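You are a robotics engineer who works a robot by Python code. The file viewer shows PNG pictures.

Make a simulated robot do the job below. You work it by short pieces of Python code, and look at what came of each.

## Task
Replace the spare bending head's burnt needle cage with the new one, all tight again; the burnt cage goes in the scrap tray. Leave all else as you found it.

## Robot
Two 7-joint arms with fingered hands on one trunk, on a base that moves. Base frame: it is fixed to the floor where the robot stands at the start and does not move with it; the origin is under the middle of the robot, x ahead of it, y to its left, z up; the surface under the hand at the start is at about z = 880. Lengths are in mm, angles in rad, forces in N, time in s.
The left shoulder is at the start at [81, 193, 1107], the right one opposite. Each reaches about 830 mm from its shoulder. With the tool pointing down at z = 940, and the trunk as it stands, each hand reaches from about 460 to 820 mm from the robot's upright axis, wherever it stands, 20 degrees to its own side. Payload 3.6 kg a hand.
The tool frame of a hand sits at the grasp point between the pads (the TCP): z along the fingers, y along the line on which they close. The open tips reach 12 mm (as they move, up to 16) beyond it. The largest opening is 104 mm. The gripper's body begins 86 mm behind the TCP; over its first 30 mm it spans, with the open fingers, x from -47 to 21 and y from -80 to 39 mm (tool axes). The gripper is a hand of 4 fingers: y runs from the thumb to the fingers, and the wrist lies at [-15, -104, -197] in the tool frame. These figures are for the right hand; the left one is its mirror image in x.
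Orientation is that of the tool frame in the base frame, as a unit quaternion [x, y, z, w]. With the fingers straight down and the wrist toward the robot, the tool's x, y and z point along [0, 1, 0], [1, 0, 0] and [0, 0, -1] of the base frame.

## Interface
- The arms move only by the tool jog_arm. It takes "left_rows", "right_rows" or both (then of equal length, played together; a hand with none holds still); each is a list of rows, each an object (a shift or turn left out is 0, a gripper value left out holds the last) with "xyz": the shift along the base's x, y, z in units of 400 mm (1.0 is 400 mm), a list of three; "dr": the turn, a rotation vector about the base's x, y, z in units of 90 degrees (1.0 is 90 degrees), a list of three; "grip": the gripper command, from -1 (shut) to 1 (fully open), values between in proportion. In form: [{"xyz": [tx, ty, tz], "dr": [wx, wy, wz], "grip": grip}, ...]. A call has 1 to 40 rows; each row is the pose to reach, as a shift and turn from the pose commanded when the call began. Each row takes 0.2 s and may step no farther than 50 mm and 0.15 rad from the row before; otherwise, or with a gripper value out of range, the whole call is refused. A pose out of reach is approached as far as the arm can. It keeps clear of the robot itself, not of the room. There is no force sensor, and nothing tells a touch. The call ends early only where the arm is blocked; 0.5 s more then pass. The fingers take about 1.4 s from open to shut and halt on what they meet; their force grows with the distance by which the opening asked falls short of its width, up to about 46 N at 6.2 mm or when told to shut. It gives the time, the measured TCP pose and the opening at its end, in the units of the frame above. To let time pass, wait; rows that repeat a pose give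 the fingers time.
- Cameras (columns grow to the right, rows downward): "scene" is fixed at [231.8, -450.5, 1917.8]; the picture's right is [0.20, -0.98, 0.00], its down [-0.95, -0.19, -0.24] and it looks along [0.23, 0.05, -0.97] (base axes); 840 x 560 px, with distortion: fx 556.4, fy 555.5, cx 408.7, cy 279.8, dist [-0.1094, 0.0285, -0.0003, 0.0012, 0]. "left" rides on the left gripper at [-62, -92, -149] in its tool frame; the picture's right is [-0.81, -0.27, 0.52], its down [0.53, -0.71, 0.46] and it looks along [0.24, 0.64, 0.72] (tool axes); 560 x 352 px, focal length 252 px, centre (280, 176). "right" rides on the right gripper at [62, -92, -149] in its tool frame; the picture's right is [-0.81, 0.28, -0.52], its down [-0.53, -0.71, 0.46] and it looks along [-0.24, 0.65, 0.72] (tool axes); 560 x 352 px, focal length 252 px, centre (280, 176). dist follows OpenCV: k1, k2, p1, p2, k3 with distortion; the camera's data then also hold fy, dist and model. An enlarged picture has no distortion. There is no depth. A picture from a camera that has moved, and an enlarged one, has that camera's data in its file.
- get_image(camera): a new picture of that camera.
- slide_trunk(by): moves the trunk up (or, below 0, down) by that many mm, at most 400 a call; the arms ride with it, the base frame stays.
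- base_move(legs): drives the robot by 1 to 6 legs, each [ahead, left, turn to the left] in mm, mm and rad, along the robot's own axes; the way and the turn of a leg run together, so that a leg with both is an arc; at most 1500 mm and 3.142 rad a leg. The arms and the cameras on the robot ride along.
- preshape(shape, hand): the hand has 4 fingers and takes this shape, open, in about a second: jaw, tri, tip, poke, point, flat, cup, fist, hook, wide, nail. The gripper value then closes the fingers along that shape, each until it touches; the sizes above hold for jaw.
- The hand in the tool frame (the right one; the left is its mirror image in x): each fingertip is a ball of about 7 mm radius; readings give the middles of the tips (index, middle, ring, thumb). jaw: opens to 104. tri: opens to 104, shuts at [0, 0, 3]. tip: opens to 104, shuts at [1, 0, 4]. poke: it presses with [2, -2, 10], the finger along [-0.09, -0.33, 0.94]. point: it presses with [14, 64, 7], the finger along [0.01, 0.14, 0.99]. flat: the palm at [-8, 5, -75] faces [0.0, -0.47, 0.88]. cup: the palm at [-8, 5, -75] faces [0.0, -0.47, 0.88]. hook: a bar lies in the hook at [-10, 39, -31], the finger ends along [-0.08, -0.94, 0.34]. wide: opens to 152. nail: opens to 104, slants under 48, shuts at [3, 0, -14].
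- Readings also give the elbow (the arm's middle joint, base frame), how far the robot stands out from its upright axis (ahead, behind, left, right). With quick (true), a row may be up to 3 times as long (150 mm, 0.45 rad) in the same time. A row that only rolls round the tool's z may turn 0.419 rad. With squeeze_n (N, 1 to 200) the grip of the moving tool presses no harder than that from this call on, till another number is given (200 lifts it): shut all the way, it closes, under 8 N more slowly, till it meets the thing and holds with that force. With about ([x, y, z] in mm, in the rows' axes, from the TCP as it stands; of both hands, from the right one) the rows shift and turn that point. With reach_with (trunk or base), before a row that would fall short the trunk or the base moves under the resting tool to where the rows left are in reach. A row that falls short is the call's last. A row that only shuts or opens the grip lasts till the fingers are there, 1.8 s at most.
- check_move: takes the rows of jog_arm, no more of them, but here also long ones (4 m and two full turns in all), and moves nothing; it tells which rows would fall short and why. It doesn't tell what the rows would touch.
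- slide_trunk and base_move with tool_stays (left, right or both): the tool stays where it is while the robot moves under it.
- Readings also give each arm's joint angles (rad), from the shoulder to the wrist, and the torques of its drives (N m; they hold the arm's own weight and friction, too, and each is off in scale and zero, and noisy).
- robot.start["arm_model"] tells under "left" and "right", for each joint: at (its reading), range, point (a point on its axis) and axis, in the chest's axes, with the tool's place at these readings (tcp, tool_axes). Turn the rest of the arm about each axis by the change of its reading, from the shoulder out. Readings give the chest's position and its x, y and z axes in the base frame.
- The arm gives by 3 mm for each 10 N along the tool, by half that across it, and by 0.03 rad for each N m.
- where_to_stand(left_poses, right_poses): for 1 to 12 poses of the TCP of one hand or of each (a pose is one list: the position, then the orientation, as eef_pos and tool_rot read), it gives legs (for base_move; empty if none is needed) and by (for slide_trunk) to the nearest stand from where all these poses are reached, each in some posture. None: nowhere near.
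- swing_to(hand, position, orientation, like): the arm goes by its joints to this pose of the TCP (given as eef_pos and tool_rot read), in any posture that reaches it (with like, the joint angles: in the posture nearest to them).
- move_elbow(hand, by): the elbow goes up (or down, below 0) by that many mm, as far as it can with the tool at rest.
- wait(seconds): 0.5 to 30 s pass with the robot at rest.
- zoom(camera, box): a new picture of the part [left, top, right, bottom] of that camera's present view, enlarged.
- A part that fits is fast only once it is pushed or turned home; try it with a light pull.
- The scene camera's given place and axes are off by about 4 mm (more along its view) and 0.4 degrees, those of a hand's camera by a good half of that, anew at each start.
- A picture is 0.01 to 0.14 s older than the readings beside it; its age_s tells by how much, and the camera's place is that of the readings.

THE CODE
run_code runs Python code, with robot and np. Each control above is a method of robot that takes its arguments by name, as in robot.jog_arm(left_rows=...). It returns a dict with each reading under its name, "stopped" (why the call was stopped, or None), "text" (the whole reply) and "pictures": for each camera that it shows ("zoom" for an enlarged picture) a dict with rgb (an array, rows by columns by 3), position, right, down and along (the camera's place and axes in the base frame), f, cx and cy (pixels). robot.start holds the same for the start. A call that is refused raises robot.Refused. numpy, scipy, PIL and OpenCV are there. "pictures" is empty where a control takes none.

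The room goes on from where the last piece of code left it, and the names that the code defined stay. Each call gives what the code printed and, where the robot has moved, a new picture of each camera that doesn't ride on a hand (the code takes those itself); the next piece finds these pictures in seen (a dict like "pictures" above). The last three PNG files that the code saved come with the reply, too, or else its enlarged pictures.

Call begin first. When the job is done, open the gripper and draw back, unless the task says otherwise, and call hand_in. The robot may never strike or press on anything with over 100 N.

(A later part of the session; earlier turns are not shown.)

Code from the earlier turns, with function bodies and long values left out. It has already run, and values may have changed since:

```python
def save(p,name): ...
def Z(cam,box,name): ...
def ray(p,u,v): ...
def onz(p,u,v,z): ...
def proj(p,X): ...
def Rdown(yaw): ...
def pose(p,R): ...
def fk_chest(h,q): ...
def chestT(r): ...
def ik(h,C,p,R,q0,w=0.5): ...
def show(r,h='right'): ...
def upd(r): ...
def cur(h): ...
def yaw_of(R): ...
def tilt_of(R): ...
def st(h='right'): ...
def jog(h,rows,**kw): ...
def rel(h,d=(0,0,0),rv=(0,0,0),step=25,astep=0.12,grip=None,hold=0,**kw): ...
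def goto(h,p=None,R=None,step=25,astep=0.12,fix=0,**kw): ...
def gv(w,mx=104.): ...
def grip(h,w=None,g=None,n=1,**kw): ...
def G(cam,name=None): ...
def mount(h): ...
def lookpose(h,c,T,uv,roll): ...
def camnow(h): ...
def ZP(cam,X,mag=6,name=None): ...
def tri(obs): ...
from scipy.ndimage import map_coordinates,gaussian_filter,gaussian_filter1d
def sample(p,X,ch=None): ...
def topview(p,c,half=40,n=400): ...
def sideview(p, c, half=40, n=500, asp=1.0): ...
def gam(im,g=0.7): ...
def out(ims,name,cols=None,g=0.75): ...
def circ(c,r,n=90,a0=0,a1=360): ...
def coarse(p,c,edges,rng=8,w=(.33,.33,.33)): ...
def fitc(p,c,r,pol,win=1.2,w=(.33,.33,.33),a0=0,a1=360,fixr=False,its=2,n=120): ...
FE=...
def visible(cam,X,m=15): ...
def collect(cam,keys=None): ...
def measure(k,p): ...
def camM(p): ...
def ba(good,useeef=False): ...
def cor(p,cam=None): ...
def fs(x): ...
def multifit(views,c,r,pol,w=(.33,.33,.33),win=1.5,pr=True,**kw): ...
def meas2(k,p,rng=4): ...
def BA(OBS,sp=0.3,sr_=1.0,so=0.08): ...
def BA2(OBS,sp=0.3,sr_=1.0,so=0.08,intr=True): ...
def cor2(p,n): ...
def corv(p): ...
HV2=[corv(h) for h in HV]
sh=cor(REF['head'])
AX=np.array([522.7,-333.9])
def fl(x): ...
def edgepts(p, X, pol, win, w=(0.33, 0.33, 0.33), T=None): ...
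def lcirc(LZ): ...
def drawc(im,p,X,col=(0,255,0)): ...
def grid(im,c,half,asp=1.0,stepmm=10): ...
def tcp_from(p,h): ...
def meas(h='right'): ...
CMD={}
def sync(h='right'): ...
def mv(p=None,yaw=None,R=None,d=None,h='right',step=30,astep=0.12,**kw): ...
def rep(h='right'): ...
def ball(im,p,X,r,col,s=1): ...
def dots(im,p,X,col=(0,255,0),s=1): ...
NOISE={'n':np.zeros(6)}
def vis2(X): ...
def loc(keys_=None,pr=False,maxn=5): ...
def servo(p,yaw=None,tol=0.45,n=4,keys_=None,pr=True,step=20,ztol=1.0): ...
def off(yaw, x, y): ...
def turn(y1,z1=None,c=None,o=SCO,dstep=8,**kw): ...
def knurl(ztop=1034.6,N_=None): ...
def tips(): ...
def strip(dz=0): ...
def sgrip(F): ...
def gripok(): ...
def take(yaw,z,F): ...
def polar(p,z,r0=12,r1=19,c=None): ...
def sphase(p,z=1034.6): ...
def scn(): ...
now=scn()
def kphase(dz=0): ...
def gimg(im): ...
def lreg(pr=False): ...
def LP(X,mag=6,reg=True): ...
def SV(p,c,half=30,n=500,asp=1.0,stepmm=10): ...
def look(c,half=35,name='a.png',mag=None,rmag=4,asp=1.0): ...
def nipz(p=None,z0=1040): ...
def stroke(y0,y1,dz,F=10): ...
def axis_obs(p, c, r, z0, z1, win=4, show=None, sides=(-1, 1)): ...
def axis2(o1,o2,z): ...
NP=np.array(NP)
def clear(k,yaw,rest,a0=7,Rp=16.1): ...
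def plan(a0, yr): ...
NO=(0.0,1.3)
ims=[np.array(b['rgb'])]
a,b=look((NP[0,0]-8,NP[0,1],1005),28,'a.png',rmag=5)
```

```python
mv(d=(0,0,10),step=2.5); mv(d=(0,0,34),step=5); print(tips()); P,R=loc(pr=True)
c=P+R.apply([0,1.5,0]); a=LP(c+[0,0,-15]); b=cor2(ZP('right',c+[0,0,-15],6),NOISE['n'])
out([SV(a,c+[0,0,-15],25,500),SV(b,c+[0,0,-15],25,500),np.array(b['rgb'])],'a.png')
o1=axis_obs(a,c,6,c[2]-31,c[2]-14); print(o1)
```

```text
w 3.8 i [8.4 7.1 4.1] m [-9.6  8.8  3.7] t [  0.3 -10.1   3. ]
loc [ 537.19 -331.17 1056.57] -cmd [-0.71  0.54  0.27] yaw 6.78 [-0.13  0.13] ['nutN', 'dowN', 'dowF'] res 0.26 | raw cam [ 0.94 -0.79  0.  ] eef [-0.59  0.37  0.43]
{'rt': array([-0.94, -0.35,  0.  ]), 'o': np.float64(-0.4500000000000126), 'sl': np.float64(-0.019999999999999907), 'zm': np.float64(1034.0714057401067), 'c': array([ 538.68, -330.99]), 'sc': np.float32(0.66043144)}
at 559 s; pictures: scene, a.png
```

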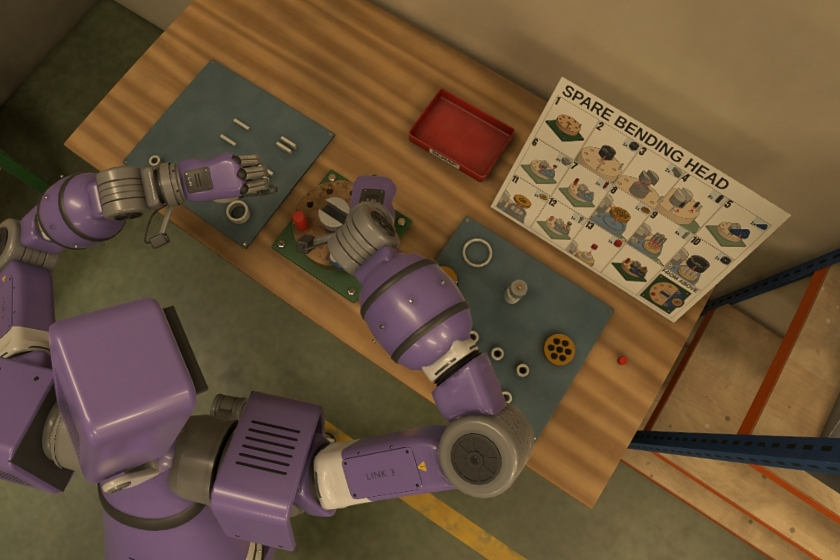

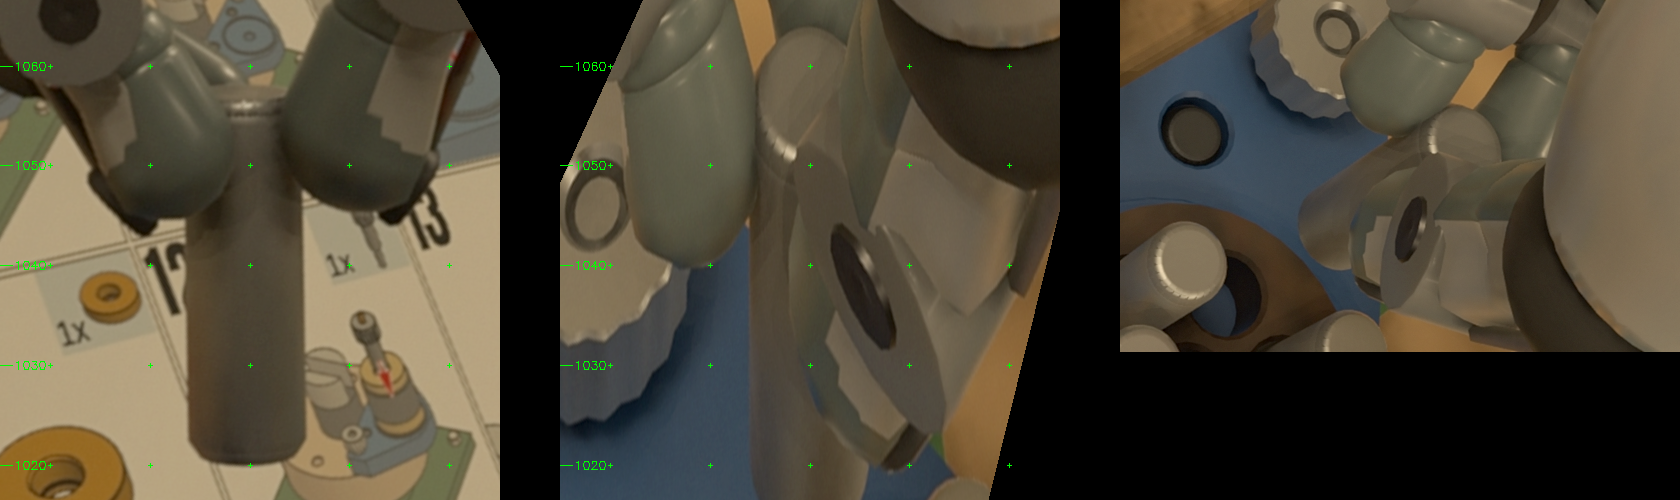

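```python
RN=5.85
def inhand(name=None,L=35.3):
    P,R=loc(); c=P+R.apply([0,1.5,0]); a=LP(c+[0,0,-15]); b=cor2(ZP('right',c+[0,0,-15],6),NOISE['n'])
    o1=axis_obs(a,c,RN,c[2]-31,c[2]-14,win=5); o2=axis_obs(b,c,RN,c[2]-33,c[2]-15,win=3,sides=(-1,))
    # foot height from the left view
    xy,sl=axis2(o1,o2,c[2]-33); im=sideview(a,(*xy,c[2]-35),10,201).astype(float); prof=np.log(im[:,75:126].mean(1)+10)
    g=np.sqrt((gaussian_filter1d(prof,2.5,axis=0,order=1)**2).sum(1)); i=30+g[30:170].argmax(); zf=c[2]-25-i*0.1
    el=(a['position'][2]-zf)/np.linalg.norm(a['position'][:2]-xy); zb=zf+ (RN-1)*el
    xy,sl=axis2(o1,o2,zb); foot=R.inv().apply(np.r_[xy,zb]-P); tl=R.inv().apply(np.r_[-sl,-1])
    print('foot',foot,'axis',tl,'sc %.2f %.2f'%(o1['sc'],o2['sc']),tips())
    if name:
        ims=[]
        for p in (a,b):
            im=np.array(p['rgb']).copy(); dots(im,p,circ((*xy,zb+1),RN,30)); x2,_=axis2(o1,o2,zb+35.2); dots(im,p,circ((*x2,zb+35.2),RN-0.6,30),(255,255,0)); ims.append(im)
        out(ims,name)
    return foot,tl,b
foot,tl,bref=inhand('a.png')
def meas2(k,p,rng=4):
    c=FE[k][0]
    if k.startswith('nut'):
        c1=coarse(p,c,[(3.0,-1),(4.3,1)],rng=rng); return fitc(p,c1,3.0,-1,0.6)
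    if k.startswith('dow'):
        c1=coarse(p,c,[(4.6,-1),(6.2,1)],rng=rng,w=(0.6,0.3,0.1)); return fitc(p,c1,4.6,-1,0.7,w=(1,0,0))
    ro,ri=FE[k][1:]
    if k in('cage','wash2'):
        c1=coarse(p,c,[(ro,-1)],rng=rng,w=(1,0,-0.3)); return fitc(p,c1,ro,-1,1.0,w=(1,0,-0.3))
    c1=coarse(p,c,[(ro,-1),(ri,1)],rng=rng); f=fitc(p,c1,ro,-1,0.7,fixr=True); f2=fitc(p,c1,ri,1,0.7,fixr=True)
    f=f2 if f2 is not None and (f is None or f2[2]>=f[2]) else f
    return None if f is None else (f[0],f[1],f[2]*1.35)
def over(k,foot,yaw,h=3,**kw):
    return servo(np.r_[FE[k][0][:2],FE[k][0][2]+h]-Rdown(yaw).apply(foot),yaw,**kw)
mv(d=(0,0,10)); mv((420,-480,1065),0,step=30); mv(np.r_[FE['n3'][0][:2],980],step=30); print(tips())
P,R=over('n3',foot,0,h=10,tol=0.8); P,R=over('n3',foot,0,h=3,tol=0.4,step=4); print(tips())
c=FE['n3'][0]+[0,0,12]; a=cor(ZP('left',c,6)); b=cor2(ZP('right',c,6),NOISE['n'])
out([SV(a,c,25,500),SV(b,c,25,500),np.array(b['rgb'])],'b.png')
```

```text
foot [ 0.03  1.74 35.05] axis [ 0.01 -0.02  1.  ] sc 0.66 0.20 w 3.8 i [8.4 7.1 4.1] m [-9.6  8.8  3.7] t [  0.3 -10.1   3. ]
w 3.8 i [8.4 7.1 4.1] m [-9.6  8.8  3.7] t [  0.3 -10.1   3. ]
servo [ 356.96 -644.91  944.27] err [ 0.04 -0.07  0.34] its 3 yaw 0.0 [-0.33  0.1 ] ['n6', 'n5', 'n4', 'n2', 'n1'] res 0.04
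servo [ 356.96 -644.91  937.27] err [ 0.24 -0.66  0.44] its 4 yaw 0.0 [-0.29  0.05] ['n6', 'n5', 'n4', 'n2', 'n1'] res 0.04
w 3.7 i [8.4 7.1 4.1] m [-9.6  8.8  3.7] t [  0.3 -10.1   3. ]
at 568 s; pictures: scene, a.png, b.png
```

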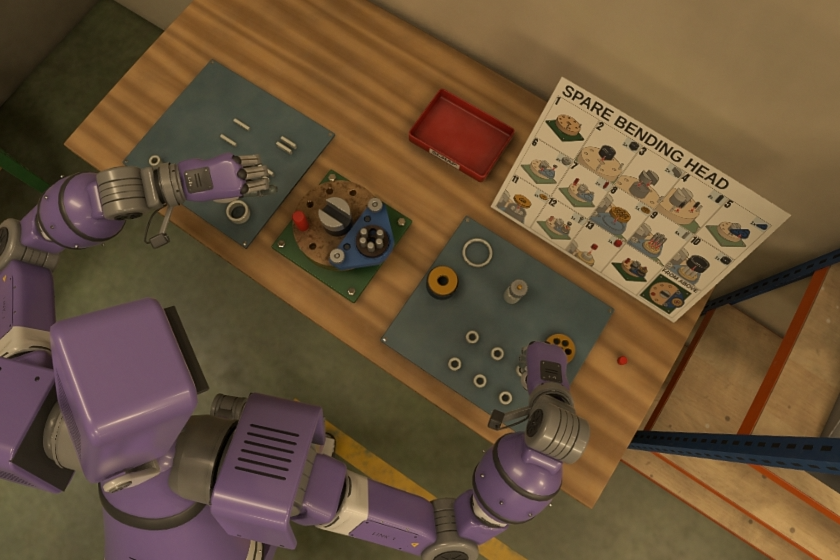

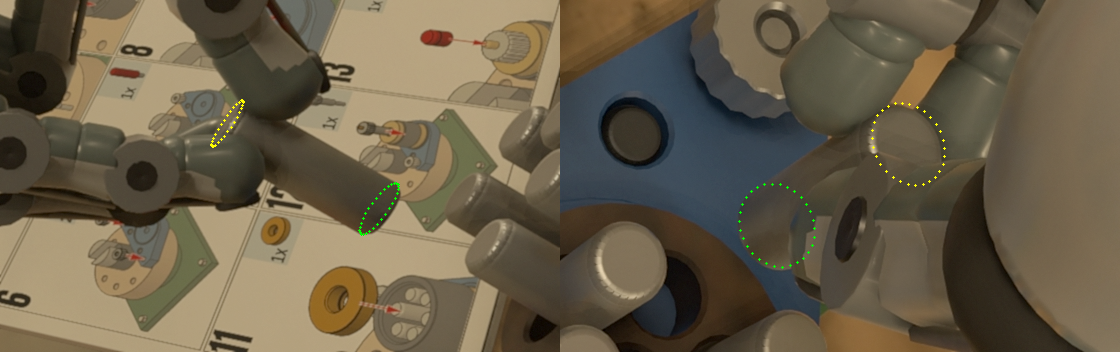

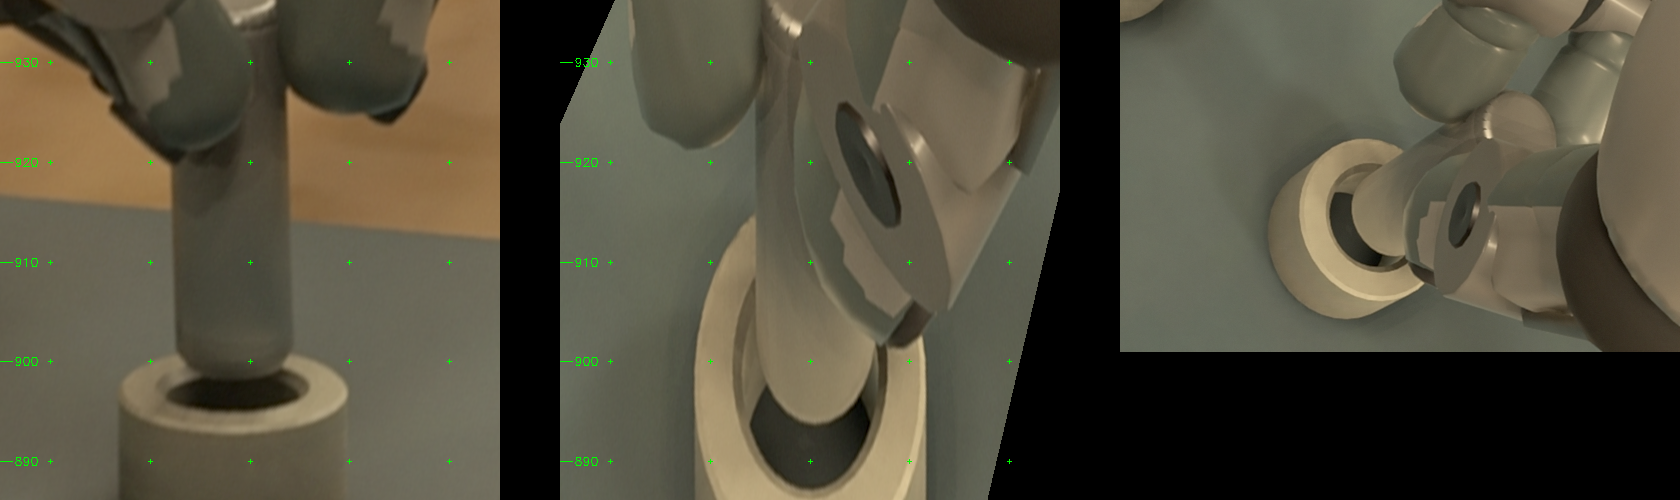

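```python
mv(d=(0,0.4,-13.3),step=2.5); P,R=loc(pr=True); print(tips())
c=FE['n3'][0]+[0,0,12]; ims=[np.array(ZP('right',c,5)['rgb'])]
grip('right',14,n=2); print(tips()); ims.append(np.array(ZP('right',c,5)['rgb']))
mv(d=(0,0,25),step=5); loc(pr=True); ims.append(np.array(ZP('right',c,5)['rgb'])); a=cor(ZP('left',c,6)); ims.append(SV(a,c,25,352))
out(ims,'a.png',2)
```

```text
loc [ 358.37 -643.51  922.98] -cmd [ 1.41  1.   -0.99] yaw 0.07 [-0.26  0.12] ['n6', 'n5', 'n4', 'n2', 'n1'] res 0.05 | raw cam [-0.69 -0.69 -0.02] eef [-0.67 -0.29  0.82]
w 3.8 i [8.4 7.1 4.1] m [-9.6  8.8  3.7] t [  0.3 -10.1   3. ]
w 13.4 i [ 8.8 14.1  2.5] m [-8.8 13.4  4.1] t [ -1.  -14.5   3.4]
loc [ 356.73 -644.92  947.81] -cmd [-0.23 -0.41 -1.16] yaw -0.01 [-0.19  0.03] ['n6', 'n5', 'n4', 'n2', 'n1'] res 0.04 | raw cam [ 0.59  0.64 -1.03] eef [-0.53 -0.38  0.19]
at 572 s; pictures: scene, a.png
```

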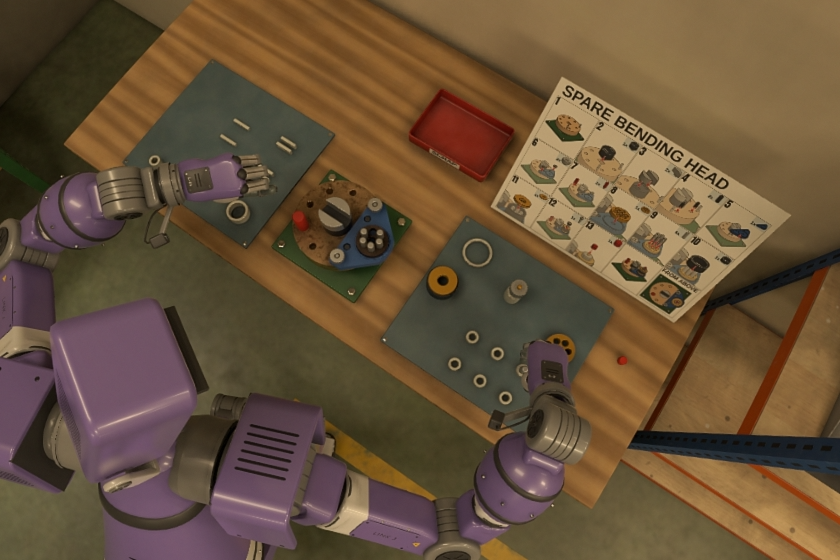

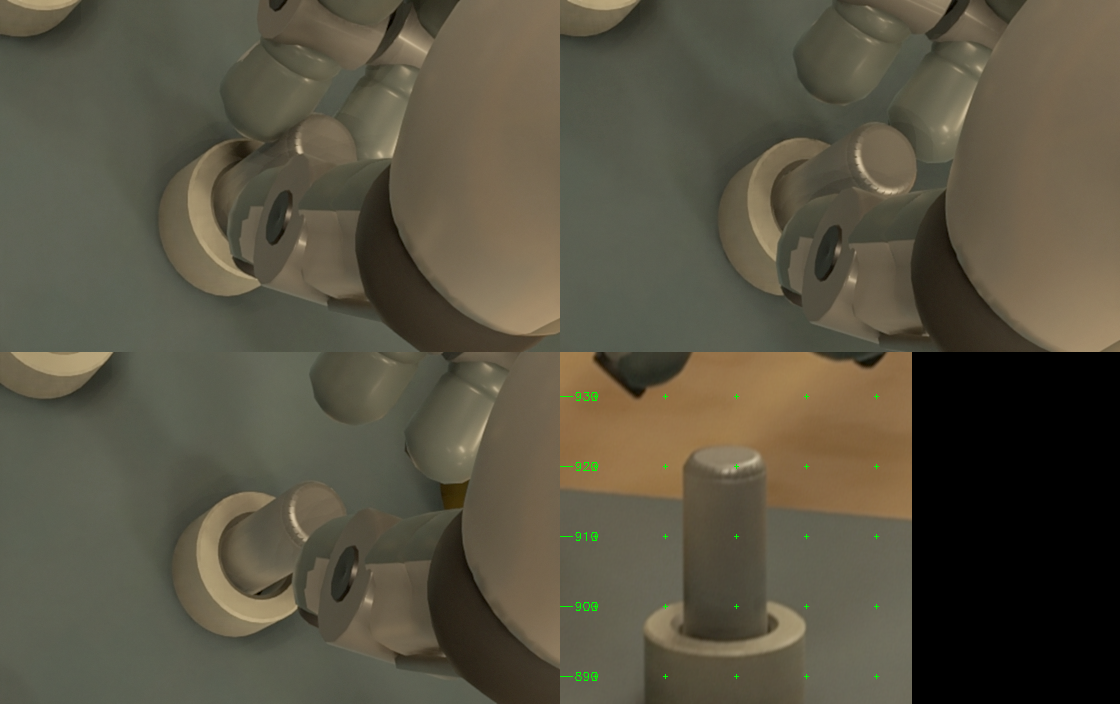

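```python
print(tri([(HV2[0],203,92),(now,195,182),(HV2[1],717-560,283)]),tri([(HV2[1],718-560,214),(now,248,110)]))
X,_=tri([(HV2[0],203,92),(now,195,182)]); print(X,np.linalg.norm(X[:2]-AX))
out([topview(sh,(*AX+[15,35],X[2]),70,700)],'a.png')
mv(d=(0,0,60)); mv((450,-450,1060),20); mv((*AX,1060),70); grip('right',11,n=2); print(tips())
P,R=servo(np.r_[NP[1,:2],1022]-off(70,*NO),70,tol=0.5); rep()
a,b=look((*NP[1,:2],1012),40,'b.png',rmag=3)
```

```text
(array([ 529.94, -283.51, 1024.07]), [np.float64(0.59), np.float64(1.26), np.float64(1.82)]) (array([ 553.6 , -288.  , 1010.32]), [np.float64(0.1), np.float64(0.1)])
[ 531.58 -281.39 1016.97] 53.256962799898034
w 11.9 i [ 8.4 11.7  4.3] m [-8.9 12.2  4.4] t [  0.1 -11.7   2.6]
servo [ 529.03 -319.87 1022.  ] err [ 0.24 -0.17  0.61] its 0 yaw 70.1 [-0.02 -0.18] ['nutN', 'dowN'] res 0.17
t 579.0 cmd [ 529.03 -319.87 1022.  ] cam-cmd [ 0.28 -0.35  0.64] eef-cmd [-0.53 -0.83  0.  ] yaw 70.2 tilt [ 0.02 -0.19] w 13.5 idx [ 9.3 13.5  3.8] th [  0.3 -14.2   2.7] q [-0.3   2.04  1.01  1.78  2.29 -1.09 -0.73]
at 579 s; pictures: scene, a.png, b.png
```

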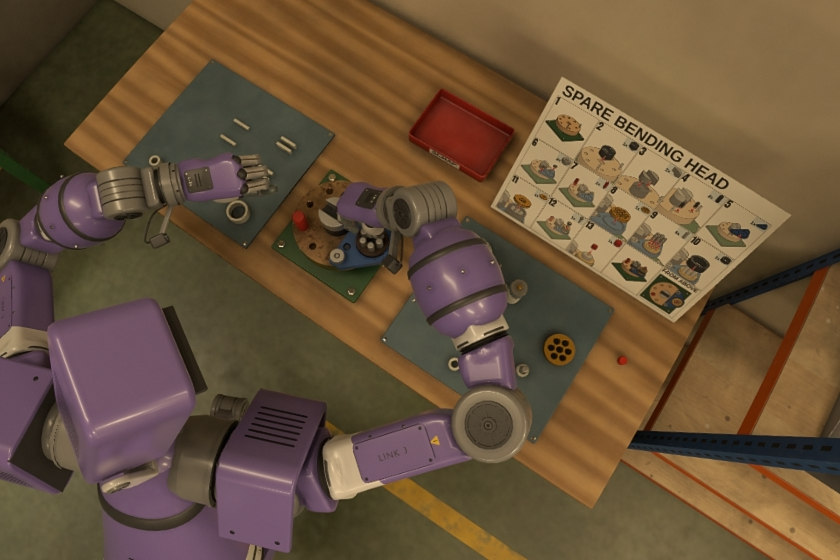

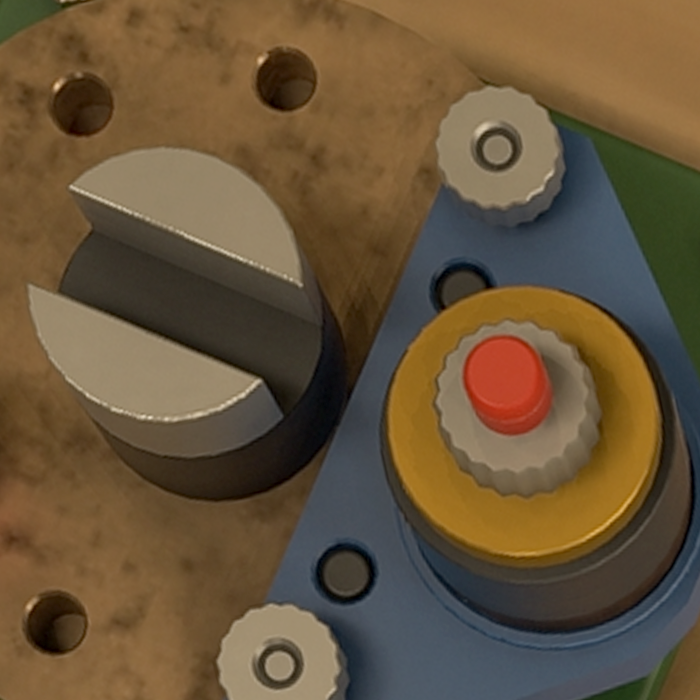

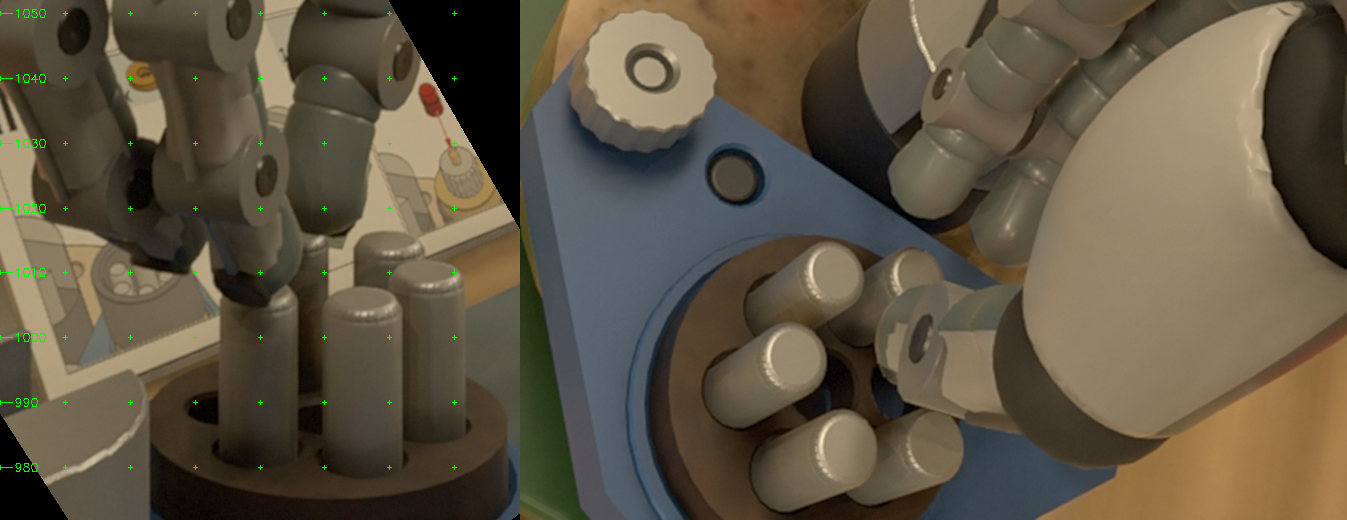

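```python
def narrow(w=11):
    grip('right',w+9,squeeze_n=4,n=2); grip('right',w,n=2); upd(robot.wait(seconds=0.6)); print('open',tips())
def pick(X,yaw,name='a.png',zt=None,w=11,hov=15):
    zt=X[2]-1.8 if zt is None else zt
    servo(np.r_[X[:2],X[2]+hov-2]-off(yaw,*NO),yaw,tol=0.5,n=4,step=6)
    P,R=servo(np.r_[X[:2],zt]-off(yaw,*NO),yaw,tol=0.8,step=2.5,n=2); print(tips())
    ims=[np.array(ZP('right',X+[0,0,-3],4)['rgb'])]
    grip('right',g=-1,squeeze_n=4,n=2); upd(robot.wait(seconds=3)); print(tips())
    ims.append(np.array(ZP('right',X+[0,0,-3],4)['rgb'])); return ims
narrow(); ims=pick(NP[1],70)
out(ims,'b.png'); a,b=look((*AX,1005),35,'a.png',rmag=4)
```

```text
open w 9.1 i [ 9.8 12.9  4.1] m [-8.2 11.4  4.1] t [  0.  -14.2   3.3]
servo [ 529.03 -319.87 1020.53] err [-0.31 -0.01  0.6 ] its 3 yaw 70.1 [-0.15 -0.05] ['nutN', 'dowN'] res 0.15
servo [ 529.03 -319.87 1005.73] err [-0.37  0.07 -0.24] its 1 yaw 70.0 [-0.07 -0.05] ['nutN', 'dowN'] res 0.14
w 9.1 i [ 9.8 12.9  4.1] m [-8.2 11.4  4.1] t [  0.  -14.2   3.3]
w 3.7 i [9.  7.8 4.5] m [-9.1  8.5  3.6] t [ -0.1 -11.    3.3]
at 590 s; pictures: scene, b.png, a.png
```

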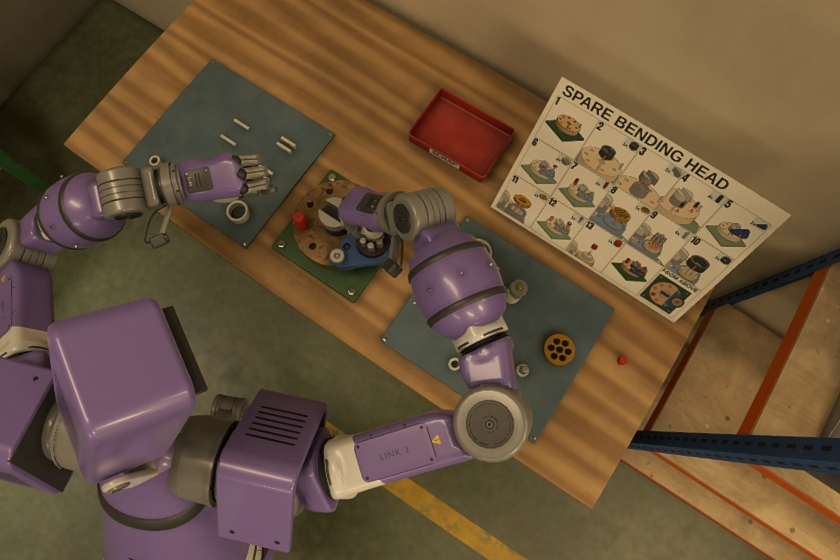

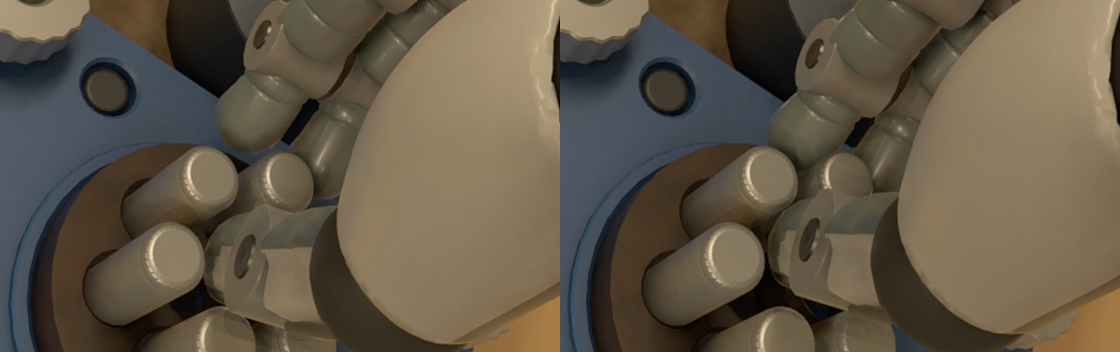

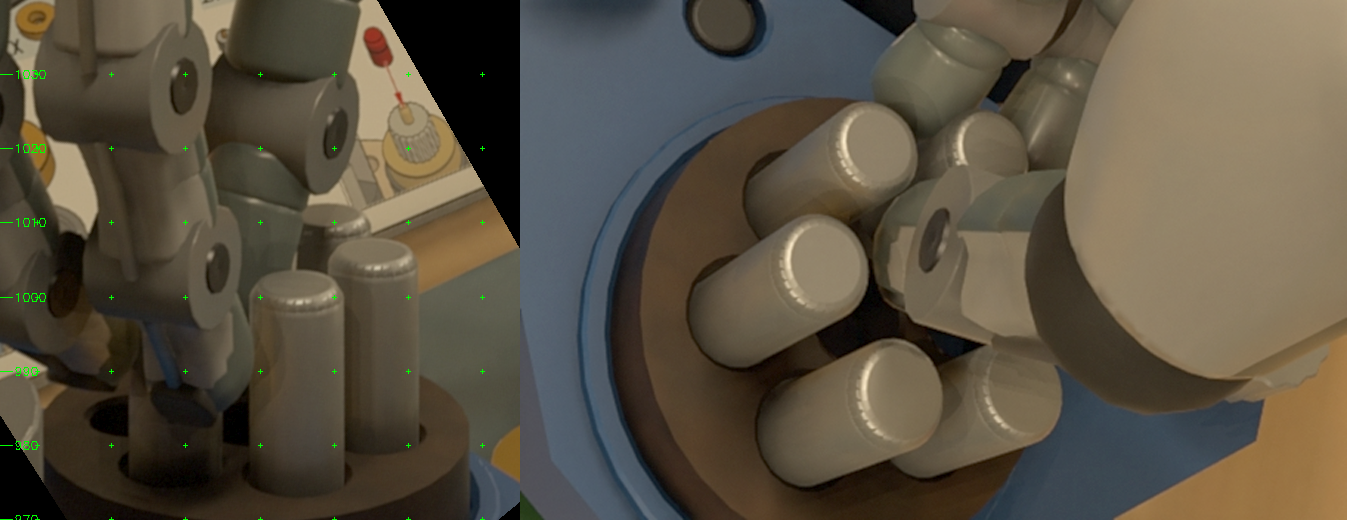

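```python
def liftout():
    mv(d=(0,0,16),step=2.5); mv(d=(0,0,36),step=6); print(tips())
    mv((538,-335,1058),7,step=15,astep=0.1); return inhand('a.png')
def tosocket(k,foot,yaw=0):
    mv((430,-480,1062),yaw,step=30); mv(np.r_[FE[k][0][:2],985],step=30)
    over(k,foot,yaw,h=10,tol=1.0,n=2); P,R=over(k,foot,yaw,h=3,tol=0.6,step=4); print(tips())
    c=FE[k][0]+[0,0,12]; a=cor(ZP('left',c,6)); b=cor2(ZP('right',c,6),NOISE['n'])
    out([SV(a,c,25,400),SV(b,c,25,400),np.array(b['rgb'])],'b.png'); return P
foot,tl,bref=liftout()
if abs(foot[2]-34.5)<2.5 and np.linalg.norm(foot[:2]-[0,1.5])<3.5: P=tosocket('n6',foot)
```

```text
w 3.7 i [9.  7.8 4.5] m [-9.1  8.5  3.6] t [ -0.1 -11.    3.3]
foot [-0.06  0.94 33.62] axis [-0.   -0.03  1.  ] sc 0.71 0.21 w 3.7 i [9.  7.8 4.5] m [-9.1  8.5  3.6] t [ -0.1 -11.    3.3]
servo [ 302.43 -621.44  942.71] err [ 0.43 -0.12  0.05] its 1 yaw -0.1 [-0.5   0.02] ['n5', 'n4', 'n2', 'n1', 'tall'] res 0.10
servo [ 302.43 -621.44  935.71] err [ 0.2  -0.23  0.3 ] its 2 yaw -0.1 [-0.49  0.11] ['n5', 'n4', 'n2', 'n1', 'tall'] res 0.10
w 3.6 i [9.  7.8 4.5] m [-7.7 10.1  4.4] t [ 0.2 -9.9  3.4]
at 603 s; pictures: scene, a.png, b.png
```

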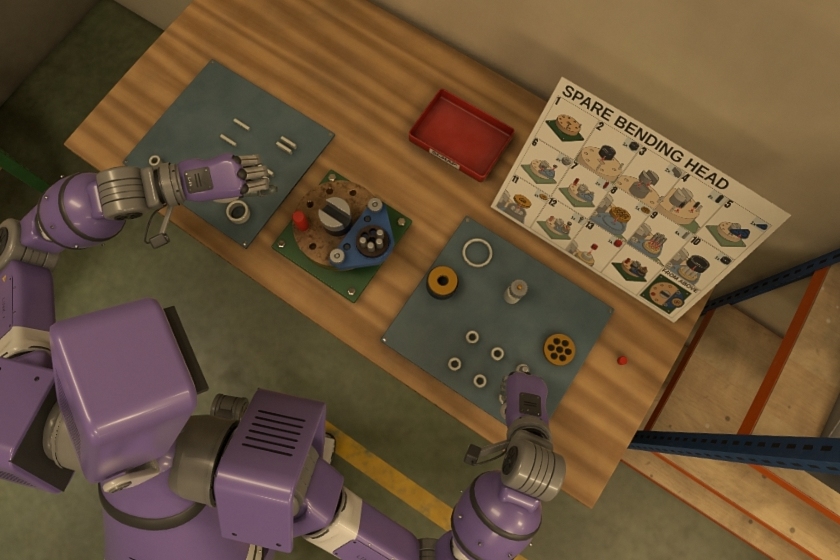

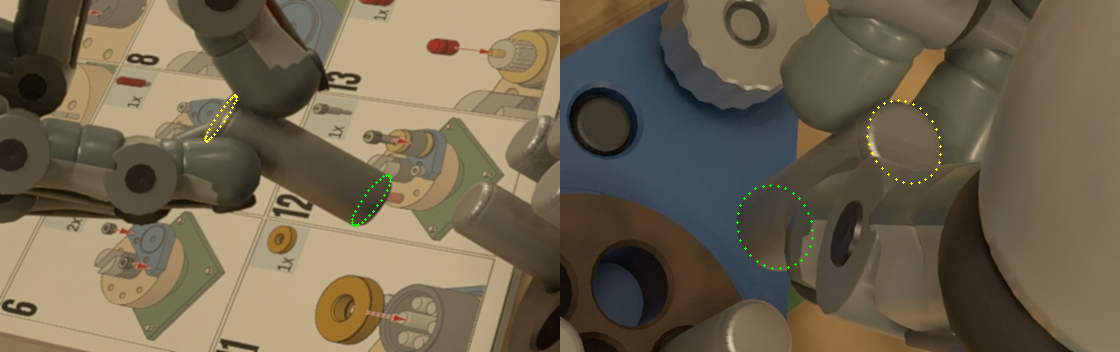

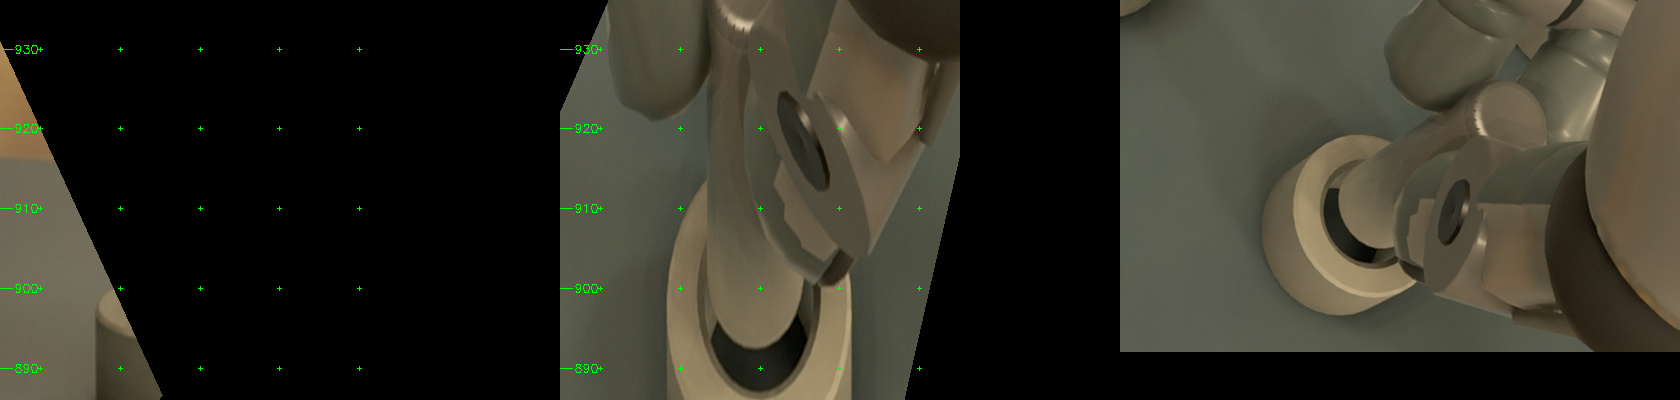

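```python
def drop_in(k,foot,P,name='c.png'):
    mv(d=(0,0,(888.8+foot[2])-P[2]),step=2.5); P2,R=loc(pr=True); print(tips())
    c=FE[k][0]+[0,0,12]; ims=[np.array(ZP('right',c,5)['rgb'])]
    if np.linalg.norm(P2-CMD['right'][0])>3.2: out(ims,name); raise RuntimeError('off')
    grip('right',18,n=2); mv(d=(0,0,25),step=5); ims.append(np.array(ZP('right',c,5)['rgb'])); out(ims,name); mv(d=(0,0,55))
drop_in('n6',foot,P)
mv((450,-450,1060),-2); mv((*NP[2,:2],1045),-2); grip('right',11,n=2); upd(robot.wait(seconds=0.6)); print(tips())
ims=pick(NP[2],-2); out(ims,'b.png'); a,b=look((*AX,1005),35,'a.png',rmag=4)
```

```text
loc [ 302.87 -622.54  921.46] -cmd [ 0.44 -1.1  -0.66] yaw -0.15 [-0.43  0.1 ] ['n5', 'n4', 'n2', 'n1', 'tall'] res 0.13 | raw cam [-0.07 -0.77 -0.3 ] eef [-0.17  0.34  0.84]
w 3.6 i [9.  7.8 4.5] m [-7.7 10.1  4.4] t [ 0.2 -9.9  3.4]
w 11.5 i [ 8.  11.5  4.5] m [-9.7 11.9  3.6] t [  0.5 -12.7   3.2]
servo [ 512.02 -320.75 1020.68] err [ 0.07  0.17 -0.5 ] its 1 yaw -1.9 [-0.2  -0.06] ['nutN', 'dowN', 'dowF'] res 0.22
servo [ 512.02 -320.75 1005.88] err [ 0.57 -0.41 -0.55] its 2 yaw -1.9 [-0.22  0.1 ] ['nutN', 'dowN', 'dowF'] res 0.20
w 11.5 i [ 8.  11.5  4.5] m [-9.7 11.9  3.6] t [  0.5 -12.7   3.2]
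w 4.8 i [ 8.6 11.   3.7] m [-8.6  8.8  3.4] t [ -0.3 -10.4   3.3]
at 623 s; pictures: scene, c.png, b.png, a.png
```

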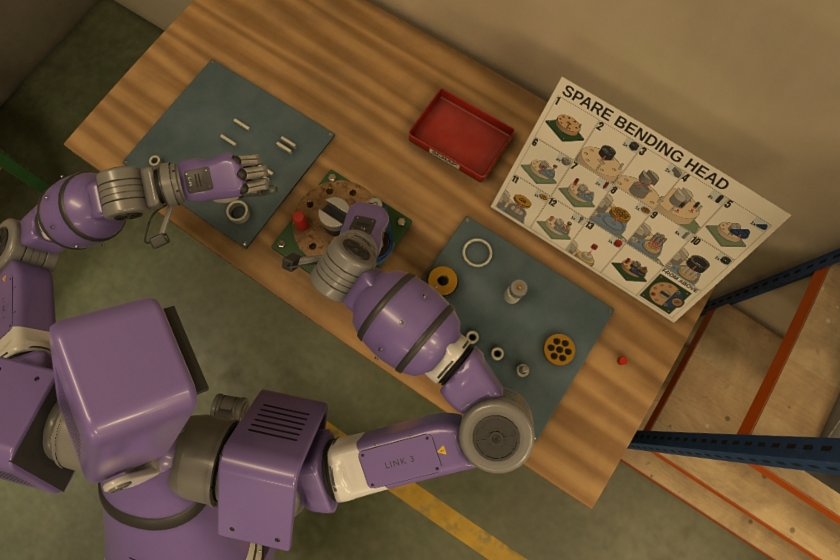

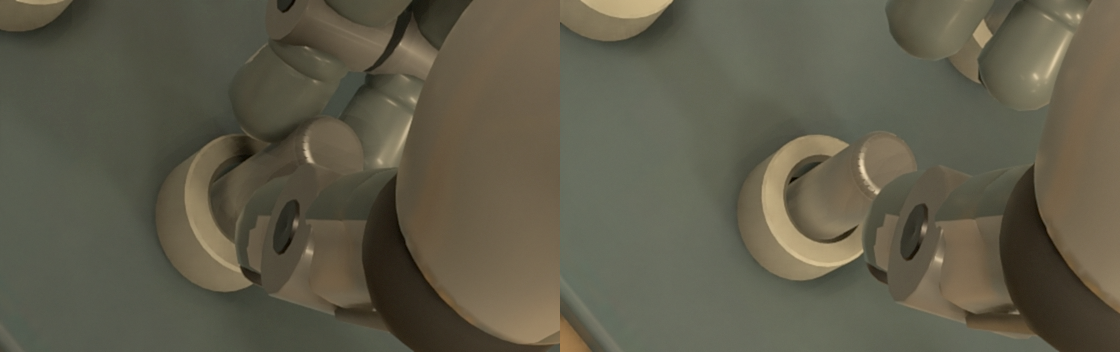

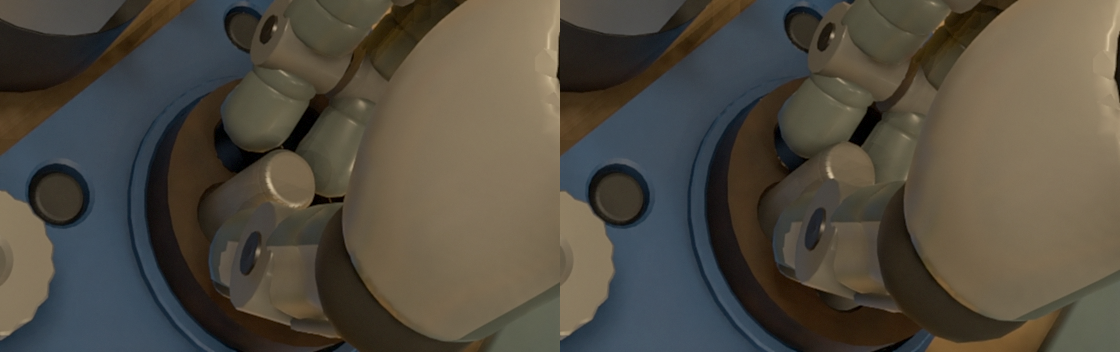

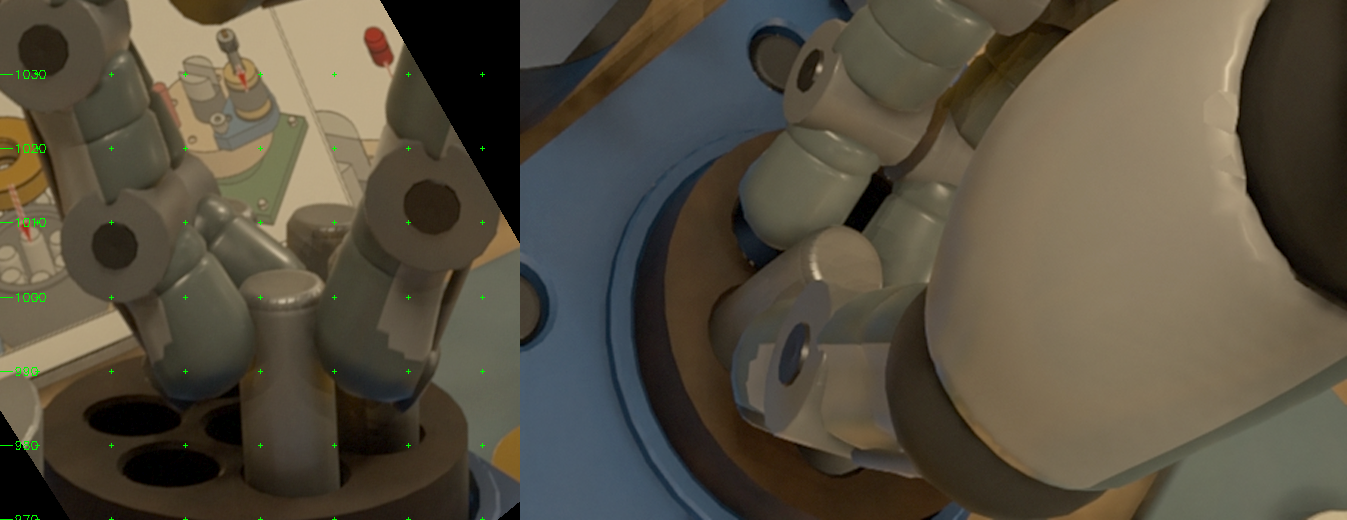

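```python
foot,tl,bref=liftout()
if abs(foot[2]-34.5)<2.5 and np.linalg.norm(foot[:2]-[0,1.5])<3.5: P=tosocket('n2',foot)
```

```text
w 5.2 i [ 8.6 11.   3.7] m [-9.3  9.1  3.1] t [ -0.3 -10.4   3.3]
foot [-0.23  2.2  33.72] axis [-0.04 -0.03  1.  ] sc 0.66 0.19 w 5.2 i [ 8.6 11.   3.7] m [-9.3  9.1  3.1] t [ -0.3 -10.4   3.3]
servo [ 377.96 -593.93  942.89] err [ 0.33 -0.1   0.74] its 1 yaw 0.0 [-0.23 -0.02] ['n5', 'n4', 'n1', 'ring'] res 0.06
servo [ 377.96 -593.93  935.89] err [ 0.41 -0.26  0.35] its 4 yaw 0.0 [-0.36  0.14] ['n5', 'n4', 'n1', 'ring'] res 0.03
w 4.4 i [ 9.2 11.   4.6] m [-9.5  9.6  3.3] t [ -0.3 -10.4   3.3]
at 635 s; pictures: scene, a.png, b.png
```

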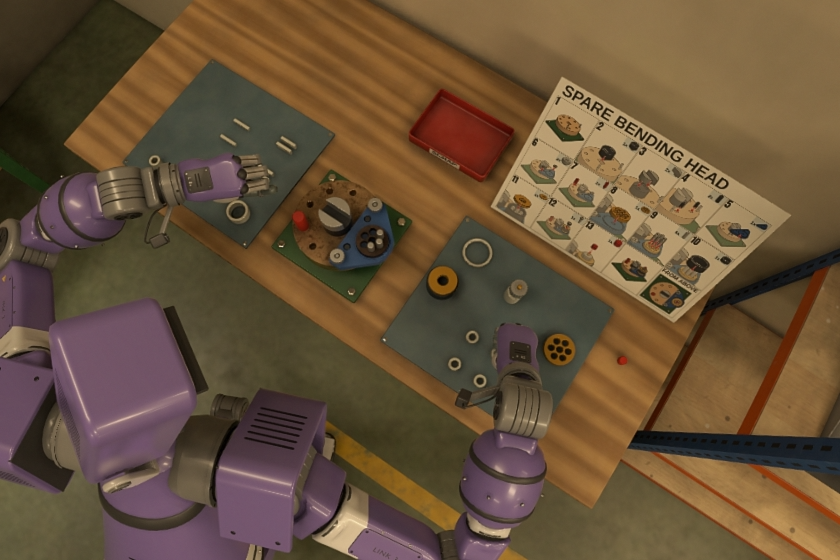

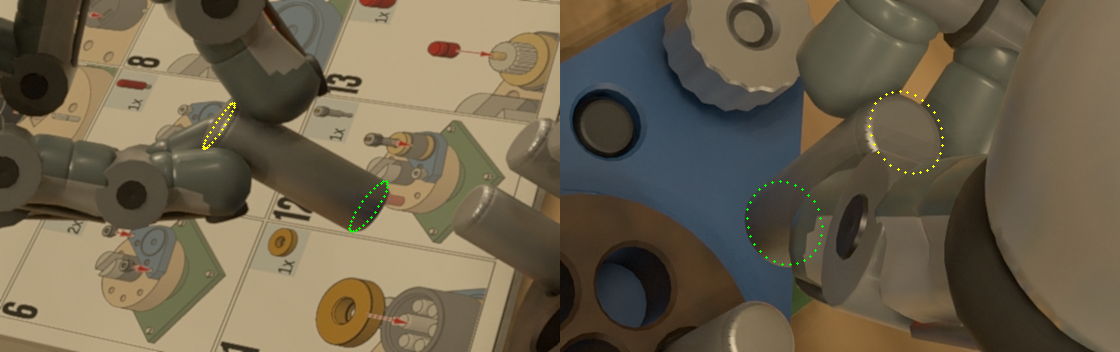

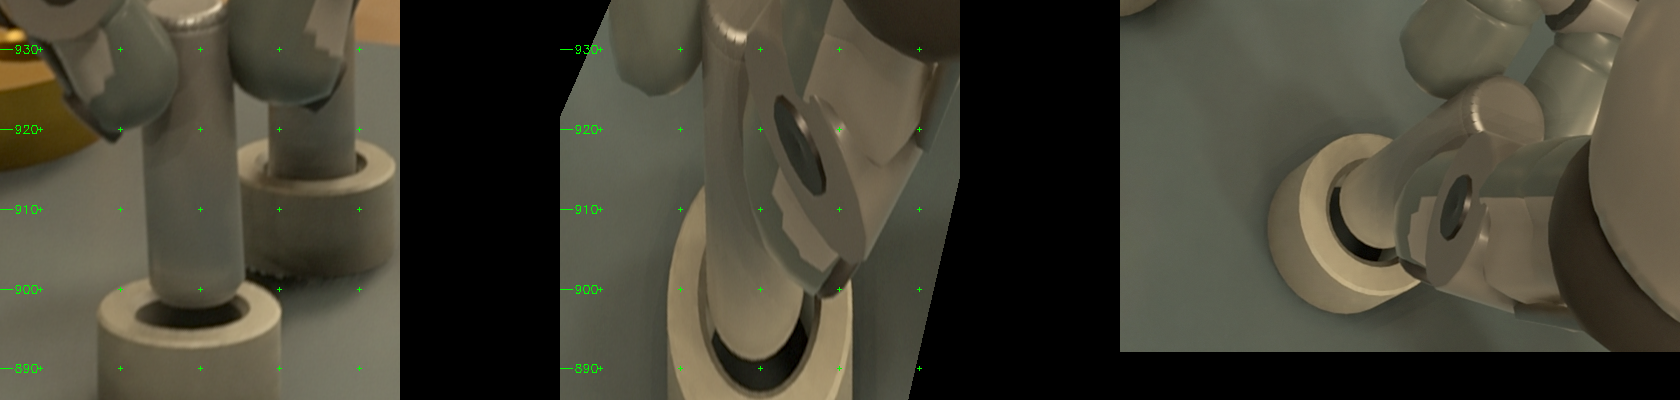

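```python
mv(d=(0.8,-1.2,-0.5)); P,R=loc(pr=True)
drop_in('n2',foot,P)
mv((450,-450,1060),20); mv((*NP[5,:2],1045),74); grip('right',11,n=2); upd(robot.wait(seconds=0.6)); print(tips())
ims=pick(NP[5],74); out(ims,'b.png'); rep(); a,b=look((*AX,1005),35,'a.png',rmag=4)
```

```text
loc [ 378.47 -595.26  935.05] -cmd [-0.29 -0.13 -0.34] yaw 0.00 [-0.35  0.07] ['n5', 'n4', 'n1', 'ring'] res 0.02 | raw cam [ 0.   0.3 -0.4] eef [-0.37  0.76  0.95]
loc [ 377.66 -594.4   923.8 ] -cmd [-1.09  0.73  0.95] yaw 0.01 [-0.3   0.14] ['n5', 'n4', 'n1', 'ring'] res 0.05 | raw cam [0.19 0.64 1.08] eef [-1.46  0.7   0.5 ]
w 4.9 i [ 9.2 11.   4.6] m [-8.9  9.   2.9] t [ 0.  -8.9  3.3]
w 11.9 i [ 9.3 12.8  3.8] m [-9.1 13.4  4.2] t [ -0.9 -12.9   2.8]
servo [ 532.47 -347.73 1020.67] err [-0.29  0.09 -0.1 ] its 2 yaw 74.0 [-0.01 -0.23] ['nutN', 'dowN'] res 0.17
servo [ 532.47 -347.73 1005.87] err [-0.67  0.11 -0.  ] its 0 yaw 73.9 [ 0.03 -0.28] ['nutN', 'dowN'] res 0.15
w 11.9 i [ 9.3 12.8  3.8] m [-9.1 13.4  4.2] t [ -0.9 -12.9   2.8]
w 4.3 i [8.7 7.7 3.3] m [-9.  10.   3.6] t [ 0.1 -9.4  2.5]
t 653.7 cmd [ 532.47 -347.73 1005.87] cam-cmd [-0.04 -1.03 -0.31] eef-cmd [-1.77 -0.17 -0.07] yaw 73.9 tilt [ 0.09 -0.33] w 4.3 idx [8.7 7.7 3.3] th [ 0.1 -9.4  2.5] q [-0.51  1.97  1.25  1.71  2.23 -1.22 -0.83]
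at 654 s; pictures: scene, c.png, b.png, a.png
```

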